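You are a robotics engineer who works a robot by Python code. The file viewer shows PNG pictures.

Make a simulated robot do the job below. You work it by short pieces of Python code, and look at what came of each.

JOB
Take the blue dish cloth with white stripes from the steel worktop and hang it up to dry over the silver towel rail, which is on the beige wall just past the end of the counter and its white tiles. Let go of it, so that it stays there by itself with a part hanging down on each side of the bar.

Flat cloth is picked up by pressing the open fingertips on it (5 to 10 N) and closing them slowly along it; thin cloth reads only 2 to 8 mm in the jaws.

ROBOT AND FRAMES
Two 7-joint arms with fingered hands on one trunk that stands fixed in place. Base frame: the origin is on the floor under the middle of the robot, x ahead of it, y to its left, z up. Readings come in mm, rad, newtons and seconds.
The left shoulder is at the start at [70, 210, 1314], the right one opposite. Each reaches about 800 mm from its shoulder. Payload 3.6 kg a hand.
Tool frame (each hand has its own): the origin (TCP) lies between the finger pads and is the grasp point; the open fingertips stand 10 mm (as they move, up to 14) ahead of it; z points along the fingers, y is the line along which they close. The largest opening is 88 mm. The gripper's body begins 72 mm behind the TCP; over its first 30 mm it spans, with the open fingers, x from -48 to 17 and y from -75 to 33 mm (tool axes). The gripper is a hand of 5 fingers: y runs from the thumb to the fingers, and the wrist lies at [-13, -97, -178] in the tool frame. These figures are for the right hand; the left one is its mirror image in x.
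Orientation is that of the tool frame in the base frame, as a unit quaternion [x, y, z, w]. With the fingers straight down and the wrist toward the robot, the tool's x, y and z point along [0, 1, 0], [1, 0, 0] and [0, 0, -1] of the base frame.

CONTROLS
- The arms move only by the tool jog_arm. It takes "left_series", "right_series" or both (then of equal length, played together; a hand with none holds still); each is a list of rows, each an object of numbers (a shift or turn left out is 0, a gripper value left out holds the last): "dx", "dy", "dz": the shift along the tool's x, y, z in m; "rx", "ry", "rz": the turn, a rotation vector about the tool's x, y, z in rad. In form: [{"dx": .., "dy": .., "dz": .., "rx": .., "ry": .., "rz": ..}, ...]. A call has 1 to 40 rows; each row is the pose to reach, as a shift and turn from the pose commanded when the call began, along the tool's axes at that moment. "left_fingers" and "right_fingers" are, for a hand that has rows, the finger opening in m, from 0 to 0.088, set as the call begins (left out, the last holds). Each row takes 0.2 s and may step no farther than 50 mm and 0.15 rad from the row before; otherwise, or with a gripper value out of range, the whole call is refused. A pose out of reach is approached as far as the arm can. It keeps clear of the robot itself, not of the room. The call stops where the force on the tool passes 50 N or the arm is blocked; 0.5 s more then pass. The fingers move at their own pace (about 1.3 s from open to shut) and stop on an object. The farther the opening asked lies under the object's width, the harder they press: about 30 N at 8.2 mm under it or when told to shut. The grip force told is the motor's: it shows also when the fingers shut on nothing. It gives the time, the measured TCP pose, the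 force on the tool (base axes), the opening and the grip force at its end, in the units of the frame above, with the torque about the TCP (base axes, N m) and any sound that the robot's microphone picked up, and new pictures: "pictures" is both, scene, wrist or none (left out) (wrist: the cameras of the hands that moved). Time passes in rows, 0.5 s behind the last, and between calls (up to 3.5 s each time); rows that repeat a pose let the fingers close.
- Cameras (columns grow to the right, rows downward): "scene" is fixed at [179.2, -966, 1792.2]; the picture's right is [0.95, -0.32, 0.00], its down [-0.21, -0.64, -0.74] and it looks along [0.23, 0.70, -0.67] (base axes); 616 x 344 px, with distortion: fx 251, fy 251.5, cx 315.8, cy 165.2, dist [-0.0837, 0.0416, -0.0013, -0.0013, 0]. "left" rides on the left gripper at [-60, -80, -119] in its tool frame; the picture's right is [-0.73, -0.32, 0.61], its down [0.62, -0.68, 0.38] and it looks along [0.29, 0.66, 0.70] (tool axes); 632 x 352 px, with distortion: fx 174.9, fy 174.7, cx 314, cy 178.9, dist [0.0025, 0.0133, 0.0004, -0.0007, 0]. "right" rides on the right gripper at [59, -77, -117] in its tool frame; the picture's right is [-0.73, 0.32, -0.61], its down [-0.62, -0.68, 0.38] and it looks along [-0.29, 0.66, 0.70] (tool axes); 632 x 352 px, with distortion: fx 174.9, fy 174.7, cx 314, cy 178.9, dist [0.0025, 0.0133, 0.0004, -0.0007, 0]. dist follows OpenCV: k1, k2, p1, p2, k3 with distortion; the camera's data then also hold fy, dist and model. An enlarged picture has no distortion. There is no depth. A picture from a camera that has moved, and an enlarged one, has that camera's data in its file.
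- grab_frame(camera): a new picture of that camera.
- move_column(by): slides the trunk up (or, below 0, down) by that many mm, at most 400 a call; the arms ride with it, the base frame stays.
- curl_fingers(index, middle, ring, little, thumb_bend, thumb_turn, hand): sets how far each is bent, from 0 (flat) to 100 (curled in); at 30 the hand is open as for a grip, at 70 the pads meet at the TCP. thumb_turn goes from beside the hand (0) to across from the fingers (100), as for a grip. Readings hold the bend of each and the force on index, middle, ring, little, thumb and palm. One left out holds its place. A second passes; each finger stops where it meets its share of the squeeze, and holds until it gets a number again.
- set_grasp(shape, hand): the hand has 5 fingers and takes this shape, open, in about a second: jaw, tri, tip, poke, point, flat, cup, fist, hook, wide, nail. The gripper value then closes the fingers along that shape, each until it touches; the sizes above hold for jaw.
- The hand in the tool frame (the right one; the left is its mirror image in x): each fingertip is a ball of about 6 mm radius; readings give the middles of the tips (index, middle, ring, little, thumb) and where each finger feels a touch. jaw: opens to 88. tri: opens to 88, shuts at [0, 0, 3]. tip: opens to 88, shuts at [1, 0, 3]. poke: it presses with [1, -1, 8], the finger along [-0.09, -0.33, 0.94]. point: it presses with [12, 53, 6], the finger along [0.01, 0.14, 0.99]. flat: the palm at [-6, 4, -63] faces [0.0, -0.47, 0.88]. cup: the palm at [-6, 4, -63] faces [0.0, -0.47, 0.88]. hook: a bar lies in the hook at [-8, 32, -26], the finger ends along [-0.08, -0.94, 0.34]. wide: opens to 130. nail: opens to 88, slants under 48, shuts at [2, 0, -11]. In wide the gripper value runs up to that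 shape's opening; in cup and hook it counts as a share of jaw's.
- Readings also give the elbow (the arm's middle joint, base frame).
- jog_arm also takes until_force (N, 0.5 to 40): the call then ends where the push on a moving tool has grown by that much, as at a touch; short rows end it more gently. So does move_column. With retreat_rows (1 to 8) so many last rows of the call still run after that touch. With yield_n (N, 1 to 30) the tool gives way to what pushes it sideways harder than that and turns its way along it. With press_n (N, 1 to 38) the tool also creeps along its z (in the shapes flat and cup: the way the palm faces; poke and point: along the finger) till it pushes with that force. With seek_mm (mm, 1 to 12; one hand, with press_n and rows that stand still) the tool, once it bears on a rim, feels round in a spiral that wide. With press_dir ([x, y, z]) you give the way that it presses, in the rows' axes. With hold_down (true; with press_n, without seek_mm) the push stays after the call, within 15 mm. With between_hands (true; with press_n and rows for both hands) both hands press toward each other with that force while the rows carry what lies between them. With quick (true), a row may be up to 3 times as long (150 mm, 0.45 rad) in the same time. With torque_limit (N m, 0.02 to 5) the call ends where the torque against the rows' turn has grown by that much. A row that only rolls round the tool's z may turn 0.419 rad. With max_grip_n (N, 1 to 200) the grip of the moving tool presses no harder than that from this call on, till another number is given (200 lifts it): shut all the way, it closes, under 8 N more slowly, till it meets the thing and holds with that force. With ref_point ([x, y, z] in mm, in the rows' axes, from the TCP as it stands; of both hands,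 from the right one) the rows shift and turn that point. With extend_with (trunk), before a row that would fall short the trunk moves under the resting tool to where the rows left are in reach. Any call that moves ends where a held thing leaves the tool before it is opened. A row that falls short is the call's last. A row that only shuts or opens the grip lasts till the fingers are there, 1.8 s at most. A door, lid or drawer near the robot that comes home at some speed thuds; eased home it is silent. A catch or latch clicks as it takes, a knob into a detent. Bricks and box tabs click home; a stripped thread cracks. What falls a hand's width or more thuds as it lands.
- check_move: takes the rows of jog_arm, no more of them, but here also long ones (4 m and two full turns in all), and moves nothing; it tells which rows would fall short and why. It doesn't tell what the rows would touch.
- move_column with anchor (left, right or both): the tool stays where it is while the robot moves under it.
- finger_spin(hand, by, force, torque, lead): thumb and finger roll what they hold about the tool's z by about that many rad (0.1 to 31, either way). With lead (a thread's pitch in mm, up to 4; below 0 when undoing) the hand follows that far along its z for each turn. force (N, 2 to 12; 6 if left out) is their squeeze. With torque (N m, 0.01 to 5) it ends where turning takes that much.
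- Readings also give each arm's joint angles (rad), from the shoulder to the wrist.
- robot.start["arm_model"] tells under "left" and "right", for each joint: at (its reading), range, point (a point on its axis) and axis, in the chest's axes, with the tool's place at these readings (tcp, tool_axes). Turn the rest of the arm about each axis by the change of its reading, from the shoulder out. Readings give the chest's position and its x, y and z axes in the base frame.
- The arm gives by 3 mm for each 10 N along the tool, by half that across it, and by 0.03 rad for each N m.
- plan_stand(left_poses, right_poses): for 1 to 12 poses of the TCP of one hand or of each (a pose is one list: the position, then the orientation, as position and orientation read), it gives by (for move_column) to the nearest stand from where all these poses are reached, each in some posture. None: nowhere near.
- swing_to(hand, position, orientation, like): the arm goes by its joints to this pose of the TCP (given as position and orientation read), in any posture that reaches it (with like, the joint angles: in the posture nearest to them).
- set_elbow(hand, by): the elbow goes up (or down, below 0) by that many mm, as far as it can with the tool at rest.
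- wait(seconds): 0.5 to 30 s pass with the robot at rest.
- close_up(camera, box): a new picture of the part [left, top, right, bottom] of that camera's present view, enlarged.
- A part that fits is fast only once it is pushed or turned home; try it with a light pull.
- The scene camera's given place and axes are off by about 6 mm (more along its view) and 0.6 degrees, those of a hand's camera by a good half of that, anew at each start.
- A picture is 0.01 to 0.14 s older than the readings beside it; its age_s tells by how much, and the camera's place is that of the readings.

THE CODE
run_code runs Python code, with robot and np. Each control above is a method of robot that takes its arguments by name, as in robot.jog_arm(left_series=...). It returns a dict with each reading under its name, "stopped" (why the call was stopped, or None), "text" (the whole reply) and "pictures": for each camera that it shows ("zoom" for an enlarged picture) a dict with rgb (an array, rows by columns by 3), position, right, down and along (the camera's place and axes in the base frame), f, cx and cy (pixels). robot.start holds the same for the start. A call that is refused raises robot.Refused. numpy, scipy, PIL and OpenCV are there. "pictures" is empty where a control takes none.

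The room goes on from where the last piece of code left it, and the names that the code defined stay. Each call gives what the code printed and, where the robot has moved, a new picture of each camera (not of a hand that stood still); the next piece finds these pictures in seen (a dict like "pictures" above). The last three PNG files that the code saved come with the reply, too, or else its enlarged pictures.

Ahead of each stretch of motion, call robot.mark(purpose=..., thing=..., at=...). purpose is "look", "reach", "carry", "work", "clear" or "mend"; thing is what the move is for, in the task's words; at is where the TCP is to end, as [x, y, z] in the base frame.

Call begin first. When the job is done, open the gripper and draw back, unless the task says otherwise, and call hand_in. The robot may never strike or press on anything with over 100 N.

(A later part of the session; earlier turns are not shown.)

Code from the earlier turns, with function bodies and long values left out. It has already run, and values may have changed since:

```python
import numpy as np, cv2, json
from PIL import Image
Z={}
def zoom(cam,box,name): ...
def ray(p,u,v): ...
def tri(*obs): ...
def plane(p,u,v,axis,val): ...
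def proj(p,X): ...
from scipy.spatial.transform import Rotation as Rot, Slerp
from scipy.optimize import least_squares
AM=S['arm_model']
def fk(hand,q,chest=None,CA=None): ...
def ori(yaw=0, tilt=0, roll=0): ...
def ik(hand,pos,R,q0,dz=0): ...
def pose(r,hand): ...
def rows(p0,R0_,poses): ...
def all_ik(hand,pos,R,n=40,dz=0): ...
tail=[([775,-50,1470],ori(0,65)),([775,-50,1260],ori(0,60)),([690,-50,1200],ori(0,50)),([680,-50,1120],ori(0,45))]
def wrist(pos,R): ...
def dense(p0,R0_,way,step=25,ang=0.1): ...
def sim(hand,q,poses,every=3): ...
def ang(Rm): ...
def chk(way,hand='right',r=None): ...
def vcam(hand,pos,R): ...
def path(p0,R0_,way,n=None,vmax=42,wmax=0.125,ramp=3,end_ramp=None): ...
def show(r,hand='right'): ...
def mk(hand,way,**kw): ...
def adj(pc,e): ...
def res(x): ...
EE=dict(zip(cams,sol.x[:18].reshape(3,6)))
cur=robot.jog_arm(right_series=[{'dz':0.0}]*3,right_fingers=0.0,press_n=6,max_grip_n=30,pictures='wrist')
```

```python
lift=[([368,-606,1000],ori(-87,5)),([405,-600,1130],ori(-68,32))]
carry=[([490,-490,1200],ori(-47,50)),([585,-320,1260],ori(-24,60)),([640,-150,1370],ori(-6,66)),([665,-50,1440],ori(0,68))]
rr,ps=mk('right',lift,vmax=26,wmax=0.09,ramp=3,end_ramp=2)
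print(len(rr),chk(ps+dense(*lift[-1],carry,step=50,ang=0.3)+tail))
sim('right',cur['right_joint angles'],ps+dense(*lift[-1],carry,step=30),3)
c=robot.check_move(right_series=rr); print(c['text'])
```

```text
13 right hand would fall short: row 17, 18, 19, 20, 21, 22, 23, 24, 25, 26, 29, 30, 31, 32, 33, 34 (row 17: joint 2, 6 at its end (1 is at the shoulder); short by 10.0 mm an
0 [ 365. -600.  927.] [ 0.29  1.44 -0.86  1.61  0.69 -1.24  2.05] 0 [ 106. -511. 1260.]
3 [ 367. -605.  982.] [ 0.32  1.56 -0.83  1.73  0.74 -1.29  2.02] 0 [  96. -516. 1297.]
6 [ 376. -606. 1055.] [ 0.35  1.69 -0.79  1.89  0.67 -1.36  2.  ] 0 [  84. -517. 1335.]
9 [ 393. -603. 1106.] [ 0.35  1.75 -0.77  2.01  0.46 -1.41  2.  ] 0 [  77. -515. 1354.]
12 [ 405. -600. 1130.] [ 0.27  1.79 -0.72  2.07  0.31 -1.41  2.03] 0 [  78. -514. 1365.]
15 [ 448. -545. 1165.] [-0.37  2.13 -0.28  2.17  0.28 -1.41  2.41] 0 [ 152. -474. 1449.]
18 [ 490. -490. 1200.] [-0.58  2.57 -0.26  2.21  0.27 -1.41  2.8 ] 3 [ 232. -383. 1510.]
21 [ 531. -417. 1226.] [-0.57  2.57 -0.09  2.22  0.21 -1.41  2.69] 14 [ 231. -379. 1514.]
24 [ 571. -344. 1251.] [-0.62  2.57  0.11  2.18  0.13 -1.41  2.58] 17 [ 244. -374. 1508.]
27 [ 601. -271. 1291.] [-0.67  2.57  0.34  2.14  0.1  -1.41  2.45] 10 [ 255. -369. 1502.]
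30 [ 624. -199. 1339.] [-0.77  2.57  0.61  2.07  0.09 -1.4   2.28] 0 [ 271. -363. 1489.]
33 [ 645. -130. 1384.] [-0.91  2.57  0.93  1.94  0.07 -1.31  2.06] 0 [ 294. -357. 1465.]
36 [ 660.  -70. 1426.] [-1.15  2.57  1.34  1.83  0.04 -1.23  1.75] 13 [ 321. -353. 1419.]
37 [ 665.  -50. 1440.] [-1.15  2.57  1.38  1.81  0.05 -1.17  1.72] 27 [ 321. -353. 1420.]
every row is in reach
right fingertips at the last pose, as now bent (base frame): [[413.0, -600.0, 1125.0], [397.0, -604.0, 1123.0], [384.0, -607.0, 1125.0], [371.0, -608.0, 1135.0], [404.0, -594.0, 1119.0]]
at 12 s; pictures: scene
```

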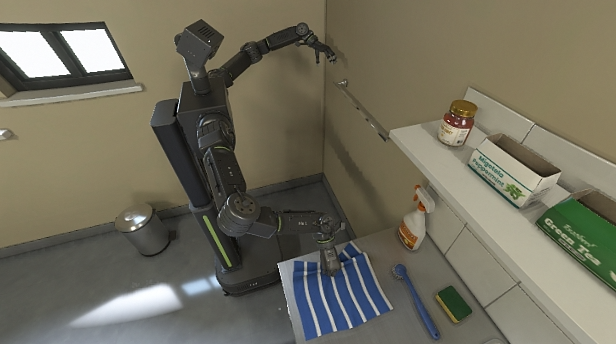

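```python
def opt_path(q_start,pts,R_end):
    N=len(pts); rng=np.array(AM['right']['range'])
    qe,_,_=ik('right',np.array(pts[-1],float),R_end,np.array([1.5,0.45,-1.1,1.6,-0.2,-1.0,1.2]))
    x0=np.array([q_start+(qe-q_start)*(i+1)/N for i in range(N)])
    def f(x):
        Q=np.vstack([q_start,x.reshape(N,7)]); r=[]
        for i in range(N):
            pp,T,_=fk('right',Q[i+1]); r+=list((pp-pts[i])/5)
            r+=[T[2,0]*3, 15*max(0,-1.22-Q[i+1,5]), 10*max(0,Q[i+1,1]-1.55)]
        r+=list(Rot.from_matrix(T@R_end.as_matrix().T).as_rotvec()*50)
        r+=list(np.diff(Q,axis=0).ravel()*3)
        return np.array(r)
    s=least_squares(f,x0.ravel()); Q=s.x.reshape(N,7); out=[]
    for q_,pt in zip(Q,pts):
        pp,T,jp=fk('right',q_); print(pp.round(),q_,ang(T)); out.append((np.array(pt,float),Rot.from_matrix(T)))
    return out
way=opt_path(np.array(cur['right_joint angles']),[[372,-606,1000],[410,-600,1110],[495,-500,1170],[590,-330,1235],[645,-160,1350],[670,-50,1440]],ori(0,70))
rr,ps=mk('right',way,vmax=40,wmax=0.12)
print(len(rr),chk(ps+tail))
sim('right',cur['right_joint angles'],ps,3)
```

```text
[ 372. -606. 1000.] [ 0.5   1.61 -1.    1.77  0.71 -1.23  1.83] (np.float64(-118.0), np.float64(7.0), array([ 0.97,  0.24, -0.08]))
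[ 411. -600. 1109.] [ 0.79  1.72 -1.05  1.92  0.65 -1.25  1.6 ] (np.float64(-76.0), np.float64(14.0), array([ 0.89,  0.45, -0.06]))
[ 495. -500. 1170.] [ 1.01  1.58 -1.08  2.08  0.48 -1.23  1.46] (np.float64(-41.0), np.float64(24.0), array([0.66, 0.75, 0.  ]))
[ 590. -330. 1235.] [ 1.2   1.21 -1.14  2.1   0.26 -1.22  1.37] (np.float64(-15.0), np.float64(38.0), array([0.31, 0.95, 0.05]))
[ 645. -160. 1350.] [ 1.4   0.79 -1.19  1.97  0.03 -1.19  1.33] (np.float64(-1.0), np.float64(57.0), array([0.04, 1.  , 0.04]))
[ 670.  -50. 1440.] [ 1.55  0.45 -1.23  1.71 -0.18 -1.19  1.33] (np.float64(0.0), np.float64(70.0), array([-0.,  1., -0.]))
27 every row is in reach
0 [ 365. -600.  929.] [ 0.3   1.44 -0.86  1.62  0.69 -1.23  2.03] 0 [ 105. -511. 1261.]
3 [ 373. -606. 1007.] [ 0.33  1.63 -0.83  1.78  0.72 -1.22  1.82] 0 [  89. -517. 1317.]
6 [ 412. -599. 1113.] [ 0.4   1.78 -0.73  1.93  0.68 -1.19  1.67] 0 [  72. -514. 1363.]
9 [ 477. -526. 1159.] [ 0.45  1.66 -0.59  2.05  0.53 -1.2   1.53] 0 [  87. -517. 1334.]
12 [ 537. -434. 1196.] [ 0.6   1.37 -0.55  2.11  0.37 -1.27  1.31] 0 [ 133. -508. 1266.]
15 [ 587. -337. 1232.] [ 0.78  1.09 -0.63  2.11  0.23 -1.27  1.15] 0 [ 197. -474. 1219.]
18 [ 621. -243. 1289.] [ 0.95  0.86 -0.71  2.07  0.1  -1.23  1.06] 0 [ 257. -429. 1206.]
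21 [ 647. -152. 1356.] [ 1.11  0.61 -0.79  1.96 -0.05 -1.19  1.02] 0 [ 314. -370. 1215.]
24 [ 666.  -72. 1421.] [ 1.25  0.38 -0.87  1.77 -0.24 -1.15  1.02] 0 [ 354. -302. 1240.]
26 [ 670.  -50. 1440.] [ 1.29  0.31 -0.89  1.71 -0.29 -1.13  1.03] 0 [ 362. -283. 1250.]
at 12 s; pictures: scene
```

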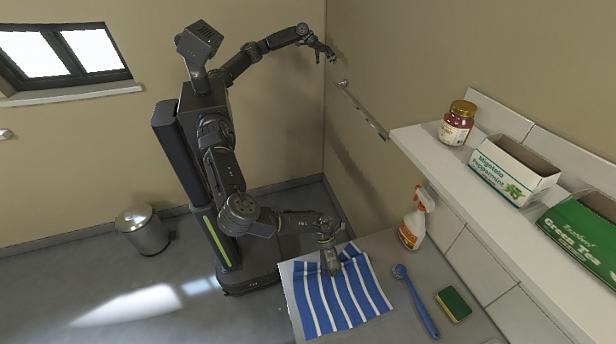

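```python
rr,ps=mk('right',way[:2],vmax=26,wmax=0.09,ramp=3,end_ramp=2)
rest=path(*way[1],way[2:],vmax=40,wmax=0.12)
t_=chk(ps+rest+tail); print(len(rr),t_)
if 'short' not in t_:
    robot.mark(purpose='carry',thing='blue dish cloth',at=[670,-50,1440])
    cur=robot.jog_arm(right_series=rr,pictures='both'); show(cur)
    zoom('scene',[260,170,440,300],'s_lift')
    zoom('left',[400,0,632,130],'l_lift')
```

```text
11 every row is in reach
right position [411.2, -600.1, 1107.1]
right orientation [0.964, 0.235, 0.0, 0.124]
right contact_force [-0.4, 0.3, -1.1]
right gripper_width 0.1
right grasp_force 29.9
right finger forces [0.0, 0.0, 0.0, 0.0, 0.1, 0.1]
right fingertips [[5.5, 1.9, 3.2], [-9.8, -2.1, 3.1], [-21.9, -1.4, 1.0], [-36.4, 0.5, -10.5], [-0.3, -9.8, 3.6]]
right joint angles [0.394, 1.778, -0.74, 1.934, 0.675, -1.194, 1.693]
right elbow [70.8, -515.2, 1364.8]
stopped None t 14.8 chest [3.1, -1.7, 1316.2]
s_lift {'position': array([ 179.2, -966. , 1792.2]), 'right': array([ 0.95, -0.32,  0.  ]), 'down': array([-0.21, -0.64, -0.74]), 'along': array([ 0.23,  0.7 , -0.67]), 'f': 643.4, 'cx': 215.6, 'cy': -12.4, 'age_s': 0.105, 'rgb': (346, 616, 3)}
l_lift {'position': array([ 524.1,  321. , 1415.3]), 'right': array([-0.65, -0.34, -0.68]), 'down': array([ 0.21,  0.78, -0.59]), 'along': array([ 0.73, -0.53, -0.43]), 'f': 469.1, 'cx': -183.0, 'cy': 470.1, 'age_s': 0.114, 'rgb': (351, 632, 3)}
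at 17 s; pictures: scene, right, s_lift.png, l_lift.png
```

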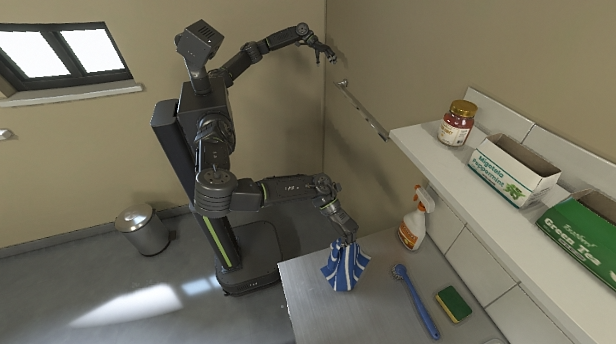

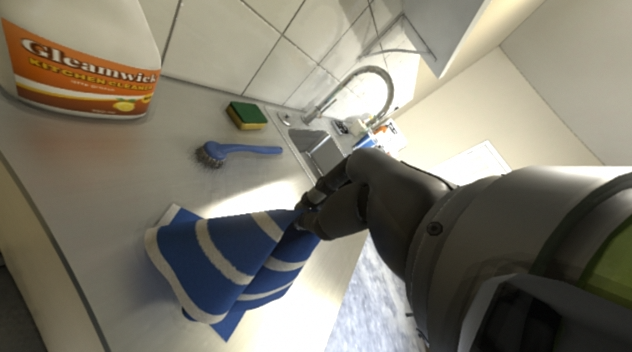

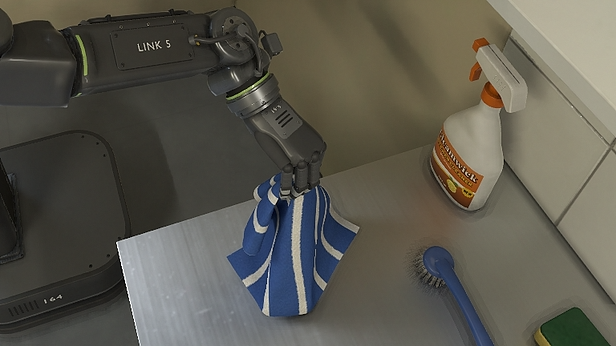

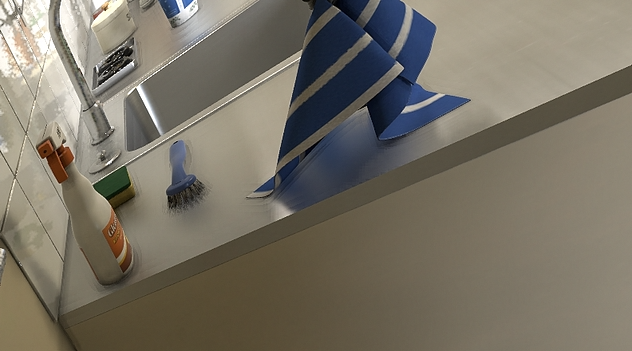

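```python
way2=way[2:-1]+[(np.array([675,-50,1465.]),ori(0,70))]
rr,ps=mk('right',way2,vmax=34,wmax=0.1,ramp=3,end_ramp=4)
t_=chk(ps+tail); print(len(rr),t_)
if 'short' not in t_:
    robot.mark(purpose='carry',thing='blue dish cloth',at=[675,-50,1465])
    cur=robot.jog_arm(right_series=rr,pictures='both'); show(cur)
    zoom('scene',[290,20,450,160],'s_c')
    zoom('left',[250,20,450,180],'l_c')
```

```text
25 every row is in reach
right position [676.5, -50.2, 1464.4]
right orientation [0.581, 0.579, 0.403, 0.406]
right contact_force [-0.1, 0.4, 0.1]
right gripper_width 0.1
right grasp_force 29.5
right finger forces [0.0, 0.1, 0.1, 0.0, 0.0, 0.1]
right fingertips [[5.5, 1.9, 3.2], [-9.8, -2.1, 3.1], [-21.9, -1.4, 1.0], [-36.4, 0.5, -10.5], [-0.4, -7.7, 2.2]]
right joint angles [1.332, 0.283, -0.852, 1.676, -0.257, -1.131, 0.974]
right elbow [368.6, -276.7, 1262.7]
stopped None t 27.4 chest [3.7, 1.8, 1316.5]
s_c {'position': array([ 179.2, -966. , 1792.2]), 'right': array([ 0.95, -0.32,  0.  ]), 'down': array([-0.21, -0.64, -0.74]), 'along': array([ 0.23,  0.7 , -0.67]), 'f': 599.4, 'cx': 172.6, 'cy': 358.8, 'age_s': 0.114, 'rgb': (346, 616, 3)}
l_c {'position': array([ 523.3,  324.3, 1413. ]), 'right': array([-0.65, -0.34, -0.68]), 'down': array([ 0.21,  0.78, -0.59]), 'along': array([ 0.73, -0.53, -0.43]), 'f': 387.3, 'cx': 236.7, 'cy': 348.6, 'age_s': 0.118, 'rgb': (351, 632, 3)}
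at 29 s; pictures: scene, right, s_c.png, l_c.png
```

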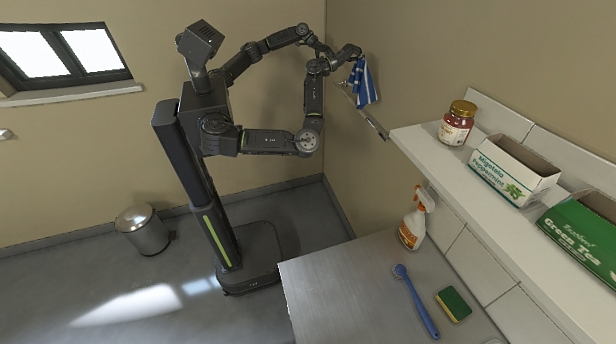

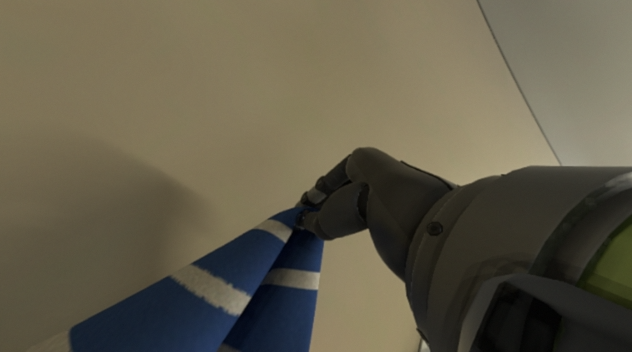

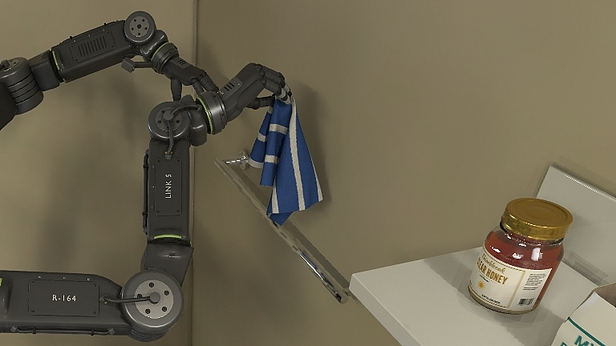

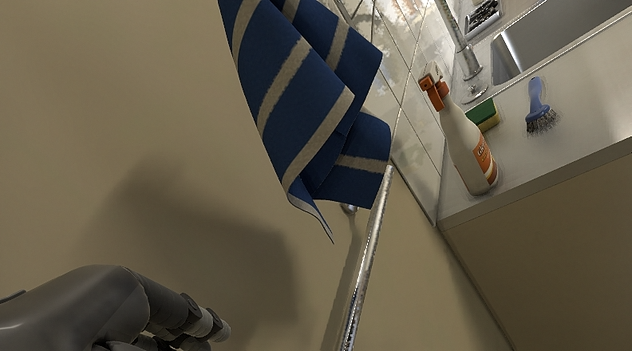

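```python
P2={k:v for k,v in seen.items()}
zoom('scene',[325,45,405,120],'s_c2')
zoom('left',[280,0,400,135],'l_c2')
r=robot.grab_frame(camera='left'); P2['left']=r['pictures']['left']
Image.fromarray(P2['left']['rgb']).resize((1264,704),Image.LANCZOS).save('l_full.png')
for n in ('s_c2','l_c2'):
    Image.fromarray(Z[n]['rgb']).resize((Z[n]['rgb'].shape[1]*2,Z[n]['rgb'].shape[0]*2),Image.LANCZOS).save(n+'.png')
```

```text
s_c2 {'position': array([ 179.2, -966. , 1792.2]), 'right': array([ 0.95, -0.32,  0.  ]), 'down': array([-0.21, -0.64, -0.74]), 'along': array([ 0.23,  0.7 , -0.67]), 'f': 1119.6, 'cx': 83.1, 'cy': 548.2, 'age_s': 0.115, 'rgb': (346, 616, 3)}
l_c2 {'position': array([ 523.3,  324.3, 1413. ]), 'right': array([-0.65, -0.34, -0.68]), 'down': array([ 0.21,  0.78, -0.59]), 'along': array([ 0.73, -0.53, -0.43]), 'f': 463.5, 'cx': 247.0, 'cy': 467.4, 'age_s': 0.111, 'rgb': (351, 632, 3)}
at 30 s; pictures: l_full.png, s_c2.png, l_c2.png
```

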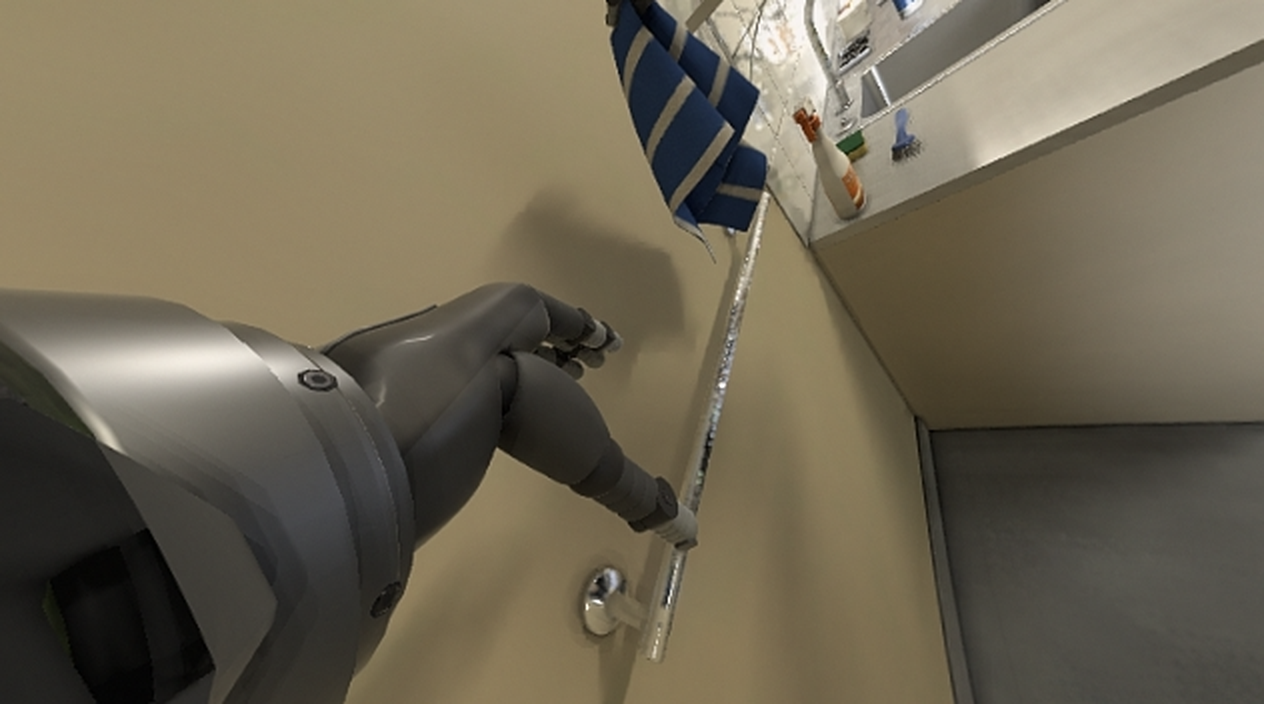

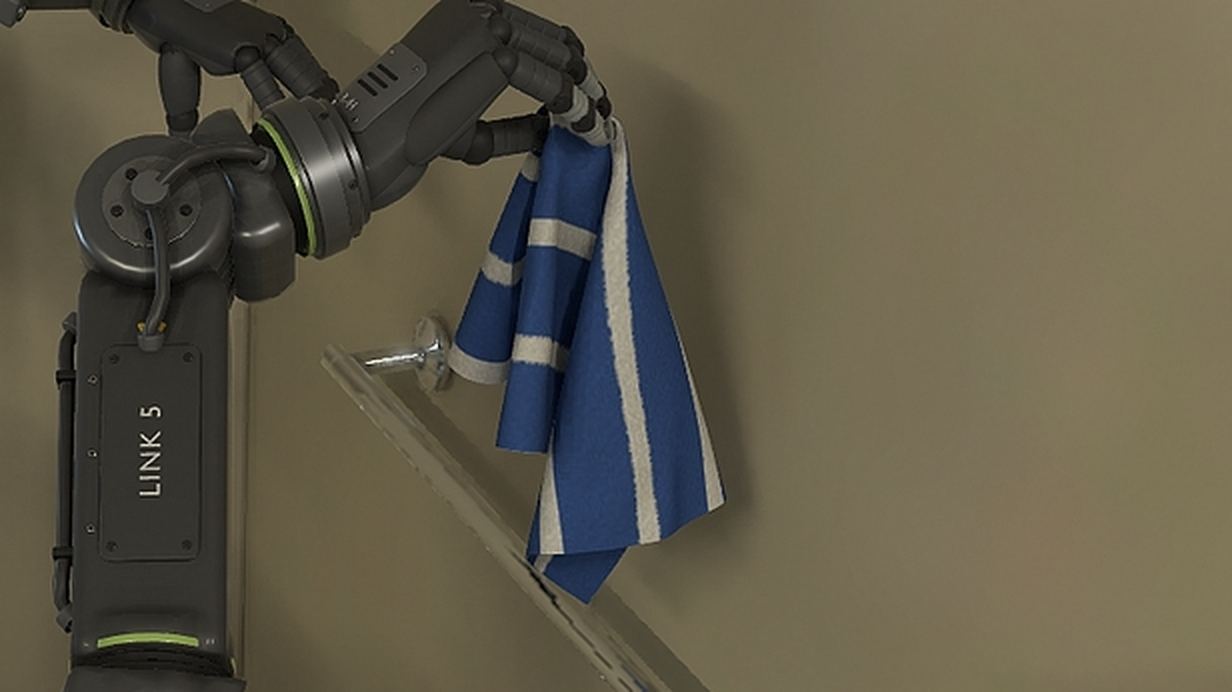

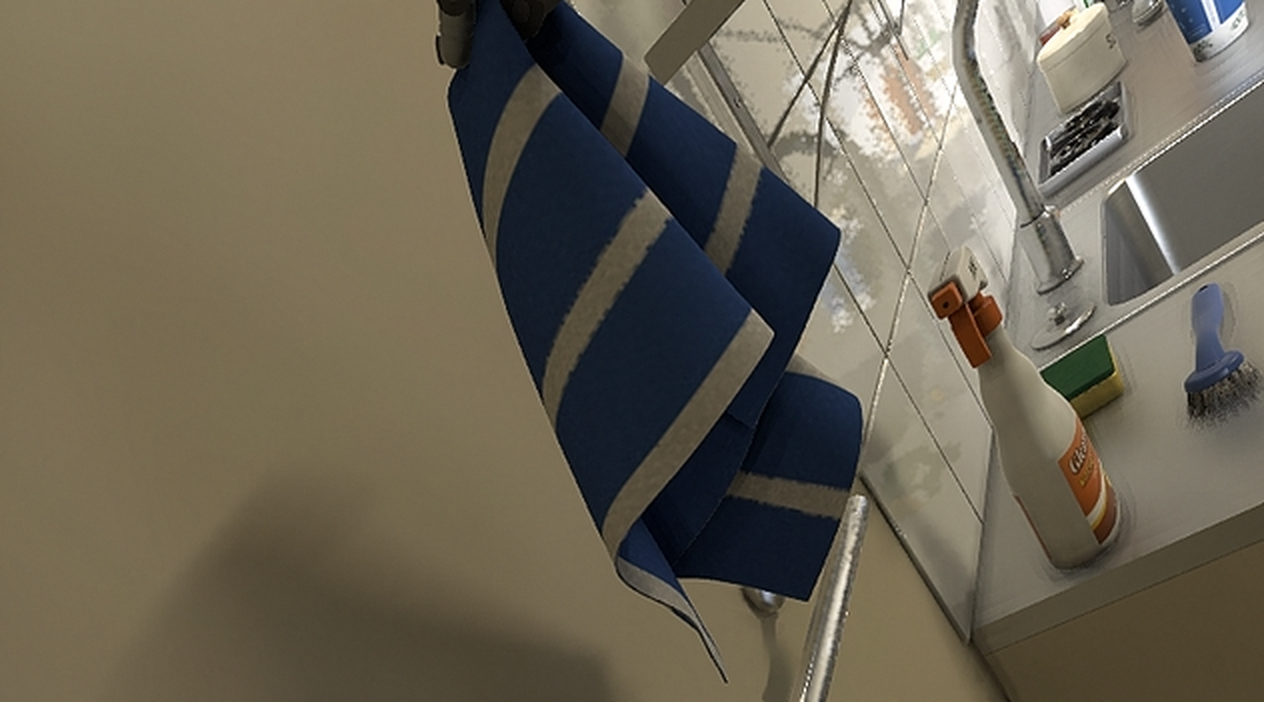

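```python
s2=adj(Z['s_c2'],EE['scene']); l2=adj(Z['l_c2'],EE['left'])
tcp=np.array(cur['right_position'])
for n,a,b in [('blue low corner',(588,603),(808,600)),('stripe1 end',(540,565),(843,505)),('fold',(528,555),(861,410)),('upper white corner',(450,362),(772,335)),('upper blue',(497,447),(839,233)),('pinch',(612,128),(452,75))]:
    X,e=tri((s2,a[0]/2,a[1]/2),(l2,b[0]/2,b[1]/2)); print(n,X,e,(X-tcp).round())
# white low corner: on its ray, at about 255 mm from the pinch
o,d=ray(l2,726/2,682/2)
for t in range(380,520,15):
    X=o+t*d; print(t,(X-tcp).round(),np.linalg.norm(X-tcp).round(),(proj(s2,X)*2).round())
for uv in [(551,553),(650,542),(715,505),(724,500)]:
    o,d=ray(s2,uv[0]/2,uv[1]/2); b=d@(tcp-o); 
    for L in (205,220):
        disc=b*b-(np.sum((tcp-o)**2)-L*L)
        if disc>0: print(uv,L,[(o+(b+s_*np.sqrt(disc))*d-tcp).round() for s_ in (-1,1)])
print(proj(s2,tcp)*2,proj(l2,tcp)*2)
```

```text
blue low corner [ 701.9  -70.2 1215.4] [0.8, 0.8] [  25.  -20. -249.]
stripe1 end [ 669.2  -74.7 1244.9] [0.5, 0.5] [  -7.  -24. -220.]
fold [ 650.9  -96.9 1266.3] [2.1, 2.1] [ -26.  -47. -198.]
upper white corner [ 638.1  -18.1 1330.9] [0.8, 0.8] [ -38.   32. -134.]
upper blue [ 627.8  -97.5 1325.9] [2.0, 2.0] [ -49.  -47. -138.]
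pinch [ 690.2  -54.4 1449.5] [3.2, 3.2] [ 14.  -4. -15.]
380 [  23.   80. -214.] 230.0 [[509. 454.]]
395 [  30.   68. -220.] 233.0 [[529. 472.]]
410 [  37.   57. -227.] 237.0 [[549. 491.]]
425 [  45.   45. -233.] 241.0 [[570. 510.]]
440 [  52.   33. -239.] 247.0 [[591. 528.]]
455 [  59.   22. -245.] 253.0 [[611. 547.]]
470 [  66.   10. -252.] 260.0 [[632. 566.]]
485 [  73.   -1. -258.] 268.0 [[653. 585.]]
500 [  80.  -13. -264.] 276.0 [[674. 604.]]
515 [  87.  -25. -270.] 285.0 [[695. 623.]]
(551, 553) 205 [array([ -57., -122., -155.]), array([ -18.,  -52., -198.])]
(551, 553) 220 [array([ -77., -158., -133.]), array([   2.,  -16., -219.])]
(650, 542) 205 [array([ -21., -144., -144.]), array([  27.,  -66., -192.])]
(650, 542) 220 [array([ -42., -177., -124.]), array([  47.,  -34., -212.])]
(715, 505) 205 [array([  -7., -168., -118.]), array([  68.,  -54., -186.])]
(715, 505) 220 [array([ -24., -193., -102.]), array([  85.,  -28., -201.])]
(724, 500) 205 [array([  -5., -170., -115.]), array([  72.,  -53., -184.])]
(724, 500) 220 [array([ -22., -195., -100.]), array([  89.,  -28., -199.])]
[[585.67  85.63]] [[450.6   -1.05]]
at 30 s; pictures: none, as the robot has not moved
```

```python
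def tips(r,hand):
    pp,RR=pose(r,hand); return pp+RR.apply(np.array(r[hand+'_fingertips']))
def overlay(pc,X,name,e=None,k=2):
    im=cv2.resize(pc['rgb'],None,fx=k,fy=k,interpolation=cv2.INTER_CUBIC)
    for u,v in proj(pc,X): cv2.circle(im,(int((u+.5)*k),int((v+.5)*k)),4,(255,0,0),-1)
    if e is not None:
        for u,v in proj(adj(pc,e),X): cv2.circle(im,(int((u+.5)*k),int((v+.5)*k)),4,(0,255,0),-1)
    Image.fromarray(im).save(name+'.png')
T=tips(cur,'right'); print(T)
a=zoom('scene',[335,38,385,68],'tmp1'); b=zoom('left',[280,0,350,40],'tmp2'); c_=zoom('right',[270,160,390,250],'tmp3')
overlay(a,T,'o1',EE['scene']); overlay(b,T,'o2',EE['left']); overlay(c_,T,'o3',EE['right'])
```

```text
[[ 680.19  -44.72 1465.07]
 [ 678.64  -60.02 1461.38]
 [ 676.85  -72.1  1462.78]
 [ 666.65  -86.55 1468.57]
 [ 675.9   -50.61 1456.41]]
tmp1 {'position': array([ 179.2, -966. , 1792.2]), 'right': array([ 0.95, -0.32,  0.  ]), 'down': array([-0.21, -0.64, -0.74]), 'along': array([ 0.23,  0.7 , -0.67]), 'f': 2739.3, 'cx': -185.8, 'cy': 1417.3, 'age_s': 0.115, 'rgb': (346, 616, 3)}
tmp2 {'position': array([ 523.3,  324.3, 1413. ]), 'right': array([-0.65, -0.34, -0.68]), 'down': array([ 0.21,  0.78, -0.59]), 'along': array([ 0.73, -0.53, -0.43]), 'f': 1589.7, 'cx': 306.1, 'cy': 1605.4, 'age_s': 0.111, 'rgb': (351, 632, 3)}
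tmp3 {'position': array([ 538.5,    9.4, 1431.3]), 'right': array([-0.46, -0.72,  0.51]), 'down': array([ 0.12, -0.63, -0.77]), 'along': array([ 0.88, -0.29,  0.38]), 'f': 681.7, 'cx': 253.5, 'cy': 73.8, 'age_s': 0.098, 'rgb': (351, 632, 3)}
at 30 s; pictures: o1.png, o2.png, o3.png
```

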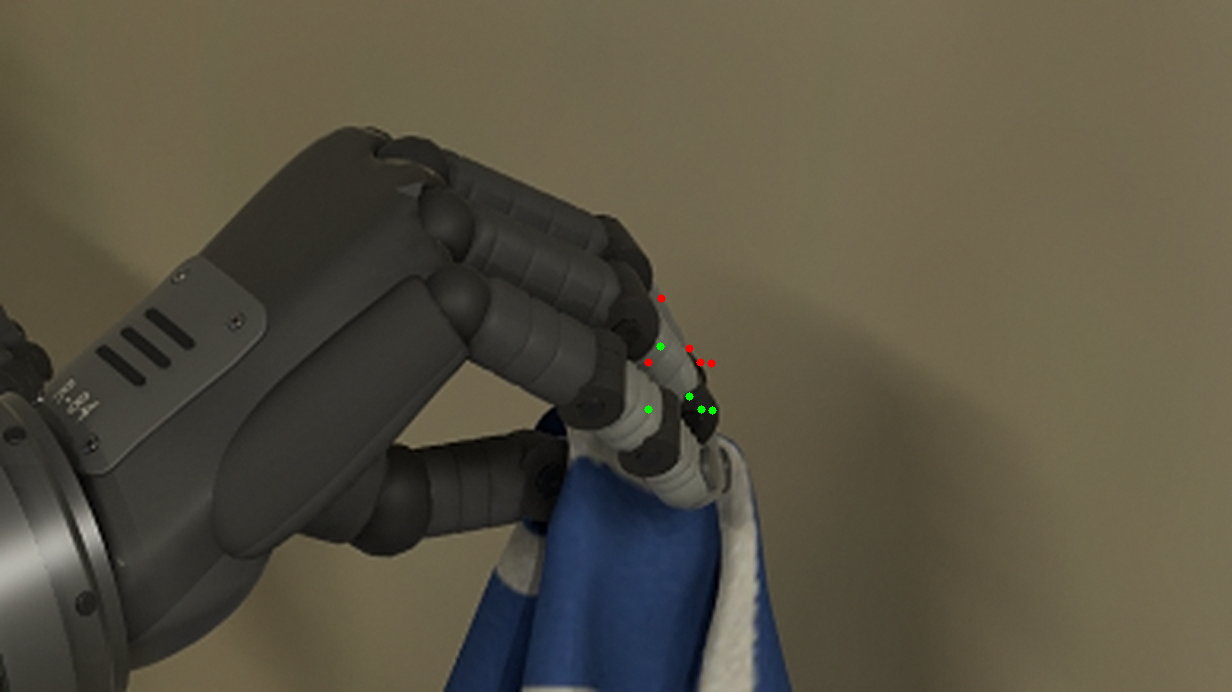

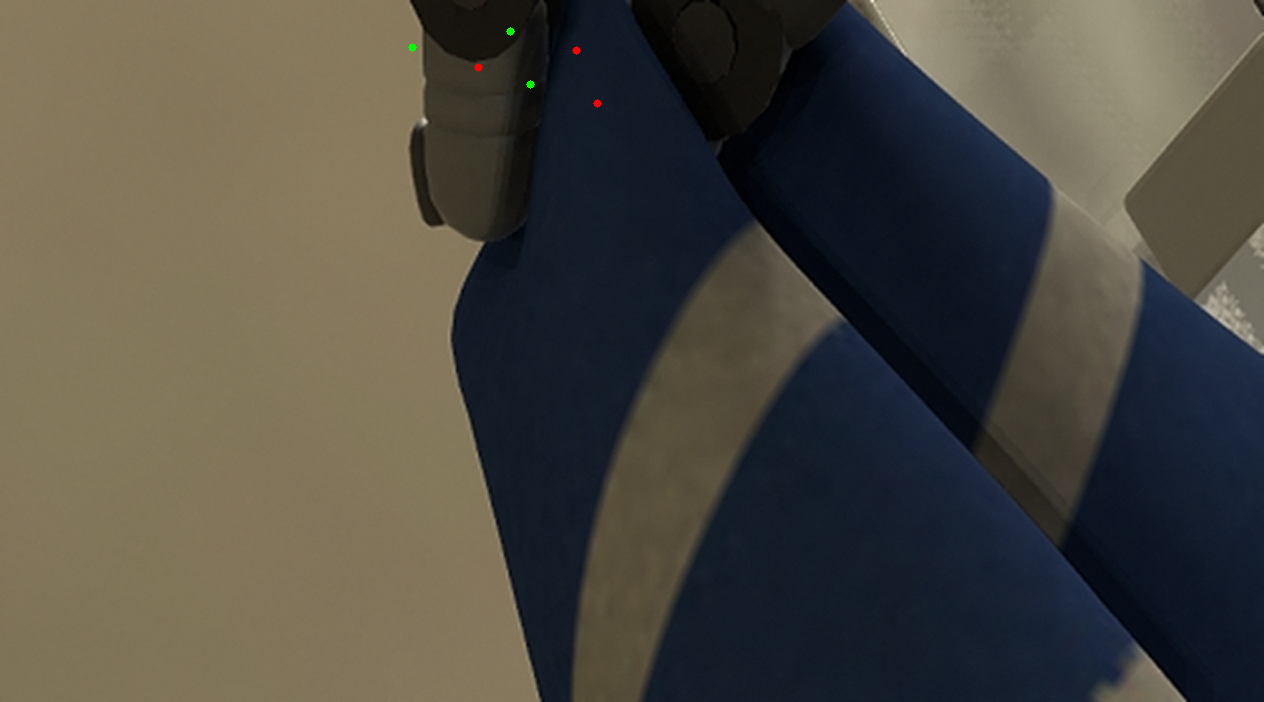

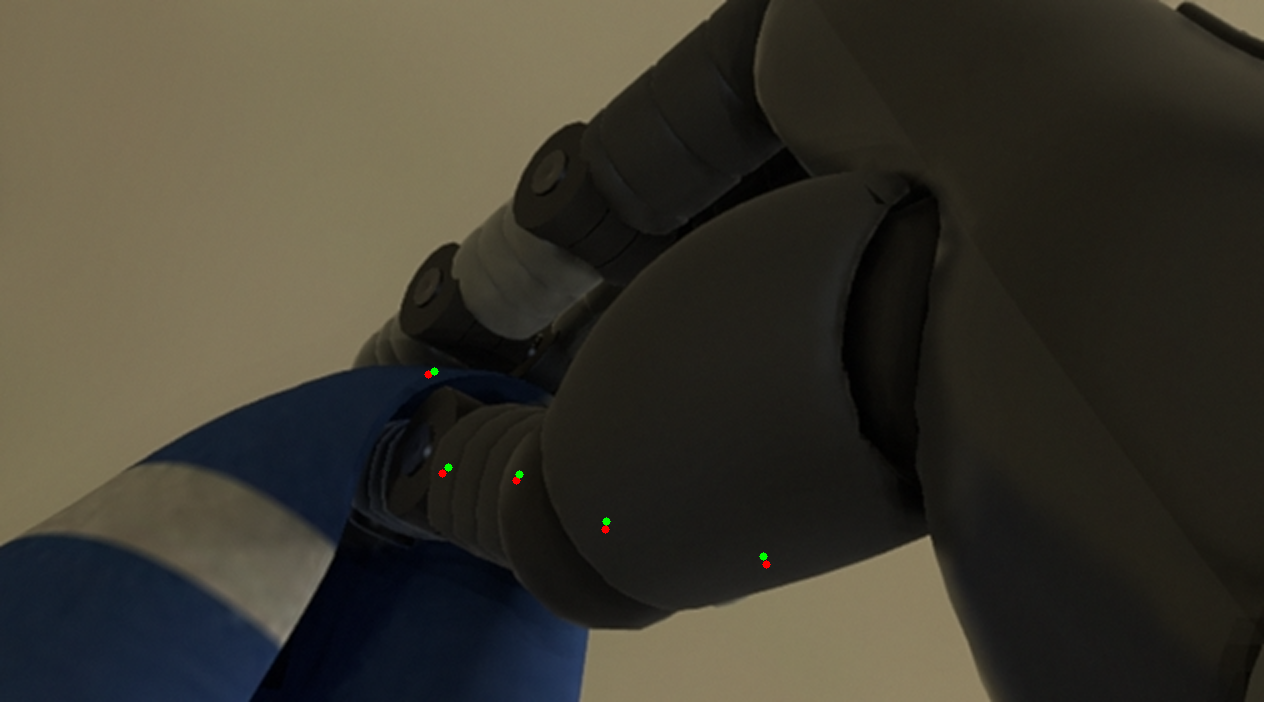

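```python
rr,ps=mk('right',[([735,-45,1460],ori(0,70)),([764,-40,1440],ori(0,70))],vmax=16,ramp=2,end_ramp=3)
t_=chk(ps+[([764,-40,1260],ori(0,65))]); print(len(rr),t_)
if 'short' not in t_:
    robot.mark(purpose='carry',thing='blue dish cloth',at=[764,-40,1440])
    cur=robot.jog_arm(right_series=rr,pictures='both'); show(cur)
    def big(cam,box,name):
        pz=robot.close_up(camera=cam,box=box)['pictures']['zoom']; Z[name]=pz
        Image.fromarray(pz['rgb']).resize((pz['rgb'].shape[1]*2,pz['rgb'].shape[0]*2),Image.LANCZOS).save(name+'.png'); return pz
    big('scene',[335,45,415,130],'s_d'); big('left',[260,10,400,160],'l_d')
```

```text
9 every row is in reach
right position [763.0, -40.1, 1440.2]
right orientation [0.579, 0.579, 0.406, 0.406]
right contact_force [-0.3, 0.7, 0.2]
right gripper_width 0.1
right grasp_force 29.8
right finger forces [0.0, 0.0, 0.1, 0.0, 0.0, 0.0]
right fingertips [[5.5, 1.9, 3.2], [-9.8, -2.1, 3.1], [-21.9, -1.4, 1.0], [-36.4, 0.5, -10.5], [-0.4, -7.7, 2.2]]
right joint angles [1.377, 0.155, -0.871, 1.236, -0.38, -0.831, 1.112]
right elbow [372.3, -234.6, 1276.2]
stopped None t 31.7 chest [4.9, 1.6, 1314.1]
at 34 s; pictures: scene, right, s_d.png, l_d.png
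```

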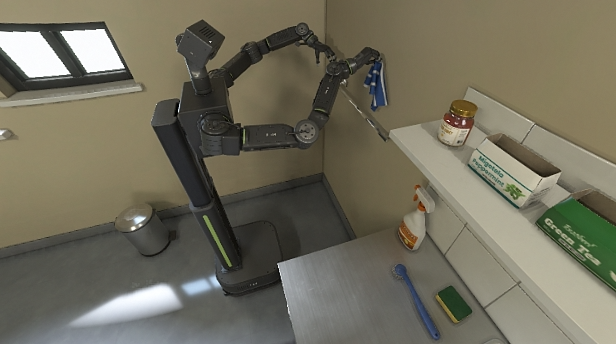

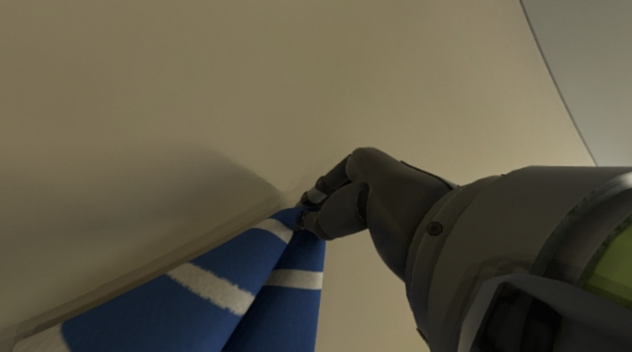

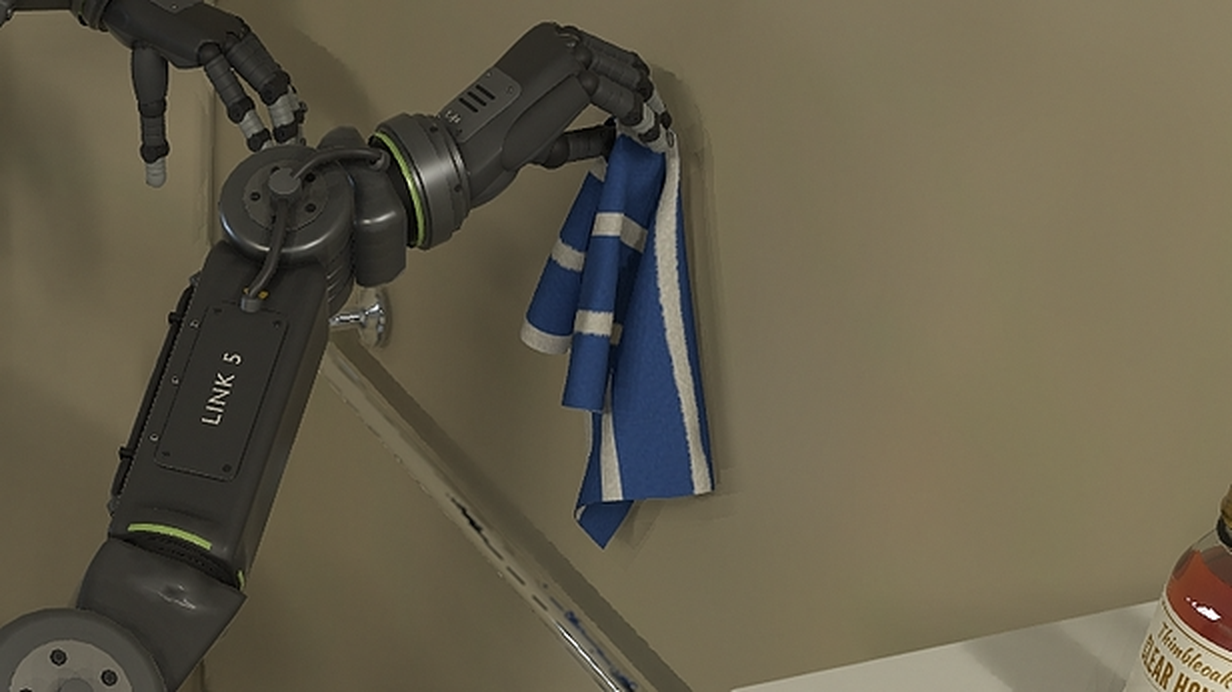

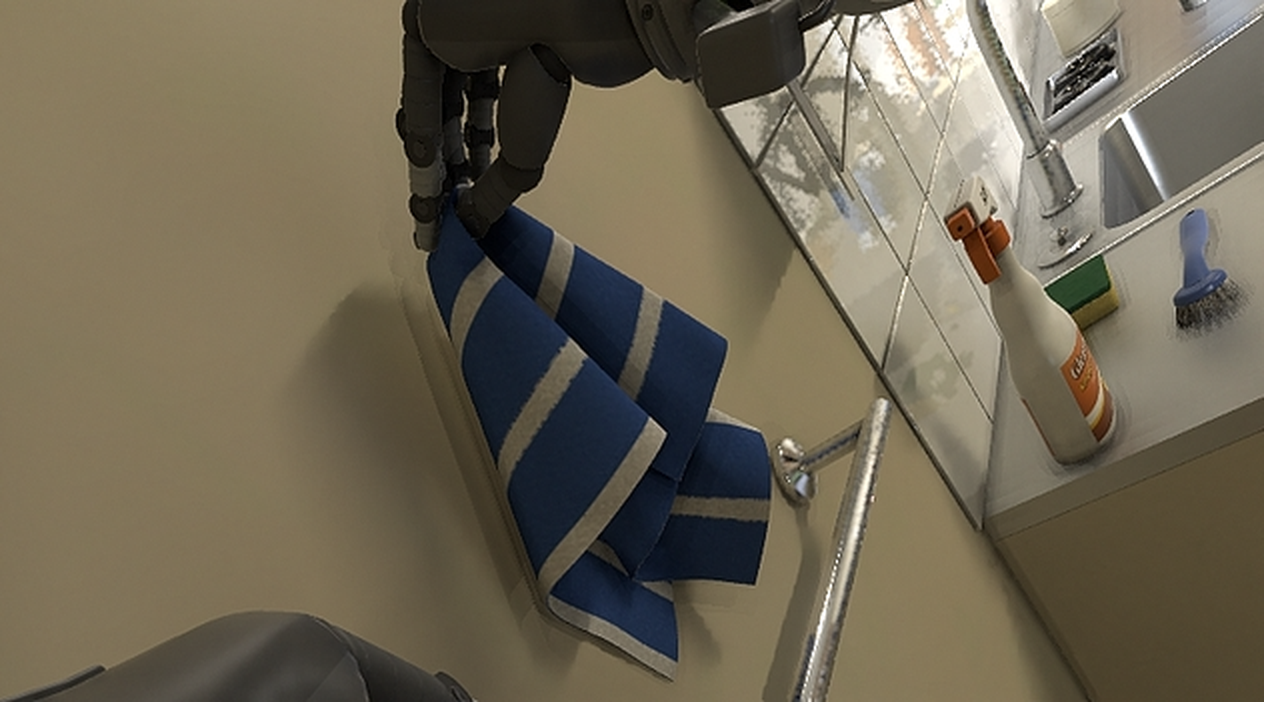

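```python
s2=adj(Z['s_d'],EE['scene']); l2=adj(Z['l_d'],EE['left'])
tcp=np.array(cur['right_position'])
for n,a,b in [('blue low corner',(604,548),(755,585)),('stripe1 end',(580,514),(770,510)),('stripe 2 end',(612,500),(735,418)),('upper white corner',(521,335),(665,433)),('upper blue',(563,403),(726,341))]:
    X,e=tri((s2,a[0]/2,a[1]/2),(l2,b[0]/2,b[1]/2)); print(n,X,e,(X-tcp).round())
o,d=ray(l2,675/2,680/2)
for t in range(420,520,15):
    X=o+t*d; print(t,X.round(),np.linalg.norm(X-tcp).round(),(proj(s2,X)*2).round())
print(proj(l2,[[729,y,1168] for y in (-256,-100,-50,0,50)])*2)
```

```text
blue low corner [ 769.4  -64.6 1190.3] [0.1, 0.1] [   6.  -24. -250.]
stripe1 end [ 741.1  -75.9 1223. ] [1.1, 1.1] [ -22.  -36. -217.]
stripe 2 end [ 740.5 -113.7 1258.5] [6.5, 6.5] [ -22.  -74. -182.]
upper white corner [ 723.6  -14.  1308.4] [0.2, 0.2] [ -39.   26. -132.]
upper blue [ 712.2  -89.4 1304.8] [1.5, 1.5] [ -51.  -49. -135.]
420 [ 769.   43. 1222.] 234.0 [[528. 420.]]
435 [ 778.   33. 1215.] 237.0 [[546. 435.]]
450 [ 786.   23. 1208.] 242.0 [[565. 450.]]
465 [ 795.   13. 1201.] 247.0 [[584. 465.]]
480 [ 804.    3. 1195.] 253.0 [[603. 480.]]
495 [ 813.   -7. 1188.] 259.0 [[622. 495.]]
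510 [ 822.  -18. 1181.] 266.0 [[641. 510.]]
[[881.61 403.25]
 [847.2  545.34]
 [833.53 601.78]
 [818.17 665.19]
 [800.79 736.95]]
at 34 s; pictures: none, as the robot has not moved
```

```python
rr,ps=mk('right',[([768,-40,1410],ori(0,70)),([768,-40,1315],ori(0,67))],vmax=12,ramp=2,end_ramp=2)
t_=chk(ps); print(len(rr),t_)
if 'short' not in t_:
    robot.mark(purpose='carry',thing='blue dish cloth',at=[768,-40,1315])
    cur=robot.jog_arm(right_series=rr,pictures='both'); show(cur)
    big('scene',[335,65,415,150],'s_e'); big('left',[280,60,420,200],'l_e')
```

```text
13 every row is in reach
right position [770.0, -40.4, 1314.1]
right orientation [0.589, 0.589, 0.393, 0.39]
right contact_force [-0.1, 0.4, -0.7]
right gripper_width 0.1
right grasp_force 30.0
right finger forces [0.0, 0.0, 0.0, 0.1, 0.0, 0.0]
right fingertips [[5.5, 1.9, 3.2], [-9.8, -2.1, 3.1], [-21.9, -1.4, 1.0], [-36.4, 0.5, -10.5], [-0.4, -7.7, 2.2]]
right joint angles [1.147, 0.173, -0.895, 1.262, -0.606, -0.789, 1.293]
right elbow [358.0, -241.6, 1204.4]
stopped None t 37.9 chest [4.8, 1.5, 1314.2]
at 38 s; pictures: scene, right, s_e.png, l_e.png
```

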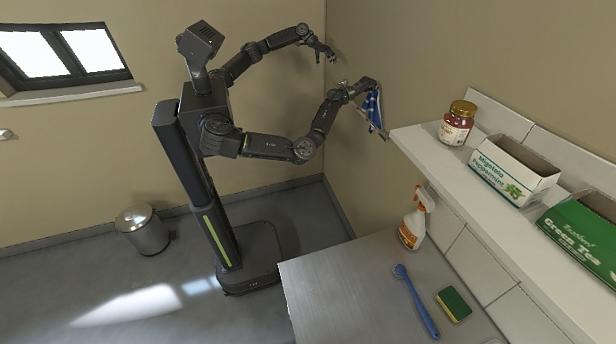

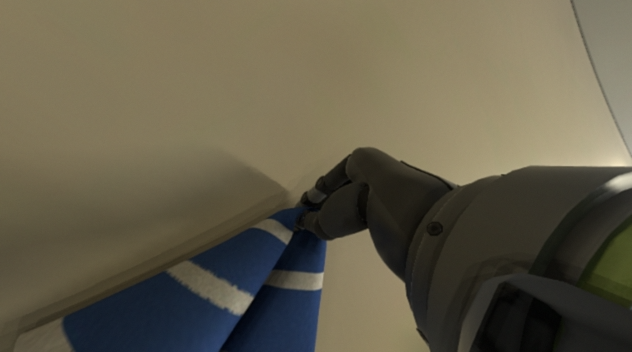

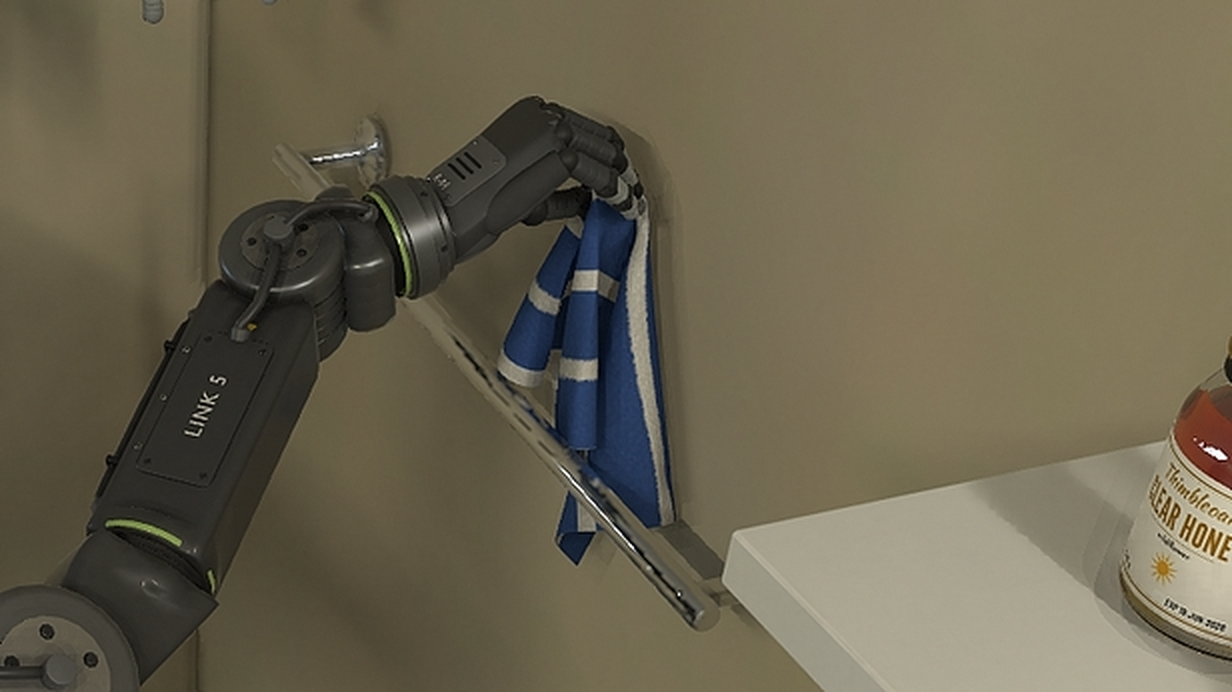

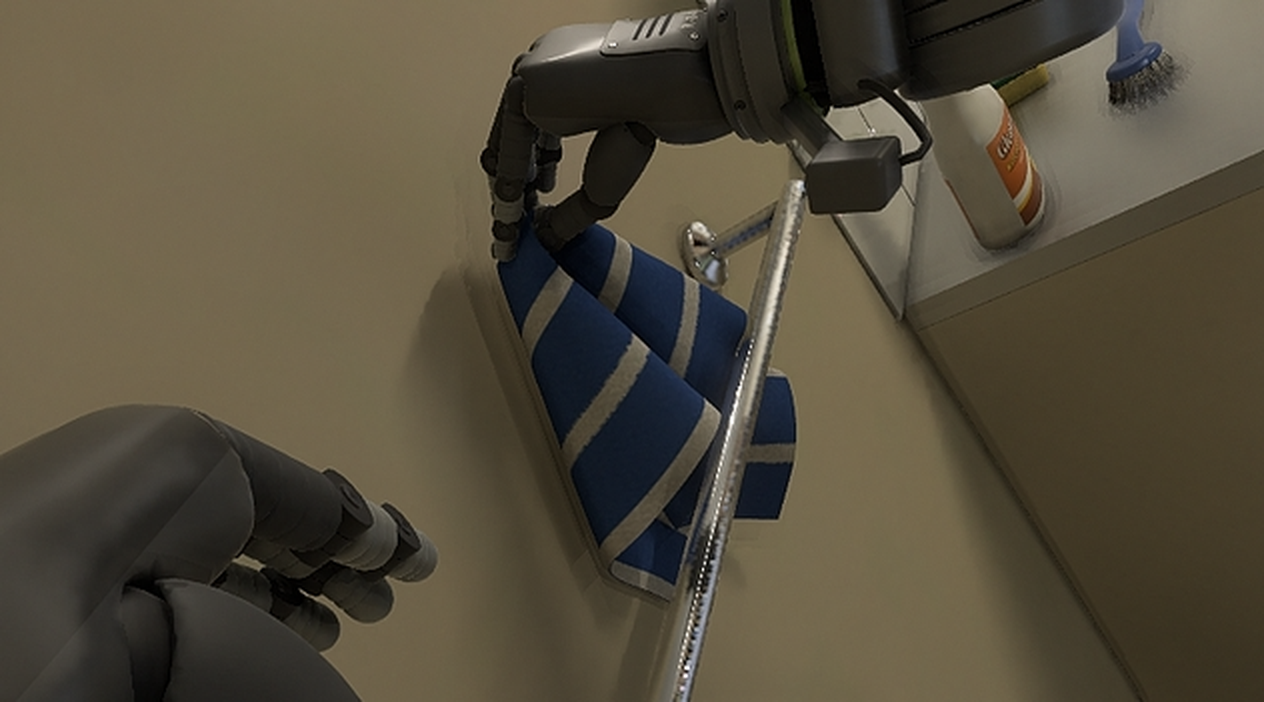

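```python
rr,ps=mk('right',[([740,-40,1321],ori(0,66)),([708,-40,1314],ori(0,63)),([700,-40,1275],ori(0,60))],vmax=11,ramp=2,end_ramp=2)
t_=chk(ps+[([650,-40,1235],ori(0,55)),([628,-40,1170],ori(0,48)),([665,-40,1098],ori(0,42))]); print(len(rr),t_)
if 'short' not in t_:
    robot.mark(purpose='carry',thing='blue dish cloth',at=[700,-40,1275])
    cur=robot.jog_arm(right_series=rr,pictures='both'); show(cur)
    big('scene',[335,70,415,150],'s_f'); big('left',[290,60,430,200],'l_f')
```

```text
12 every row is in reach
right position [698.1, -38.4, 1276.4]
right orientation [0.611, 0.613, 0.354, 0.354]
right contact_force [-0.2, 0.4, -0.3]
right gripper_width 0.1
right grasp_force 30.5
right finger forces [0.0, 0.0, 0.1, 0.0, 0.0, 0.1]
right fingertips [[5.5, 1.9, 3.2], [-9.8, -2.1, 3.1], [-21.9, -1.4, 1.0], [-36.4, 0.5, -10.5], [-0.4, -7.7, 2.2]]
right joint angles [1.025, 0.29, -0.934, 1.635, -0.438, -1.045, 1.14]
right elbow [334.2, -275.1, 1172.9]
stopped None t 40.7 chest [5.0, 1.1, 1316.1]
at 43 s; pictures: scene, right, s_f.png, l_f.png
```

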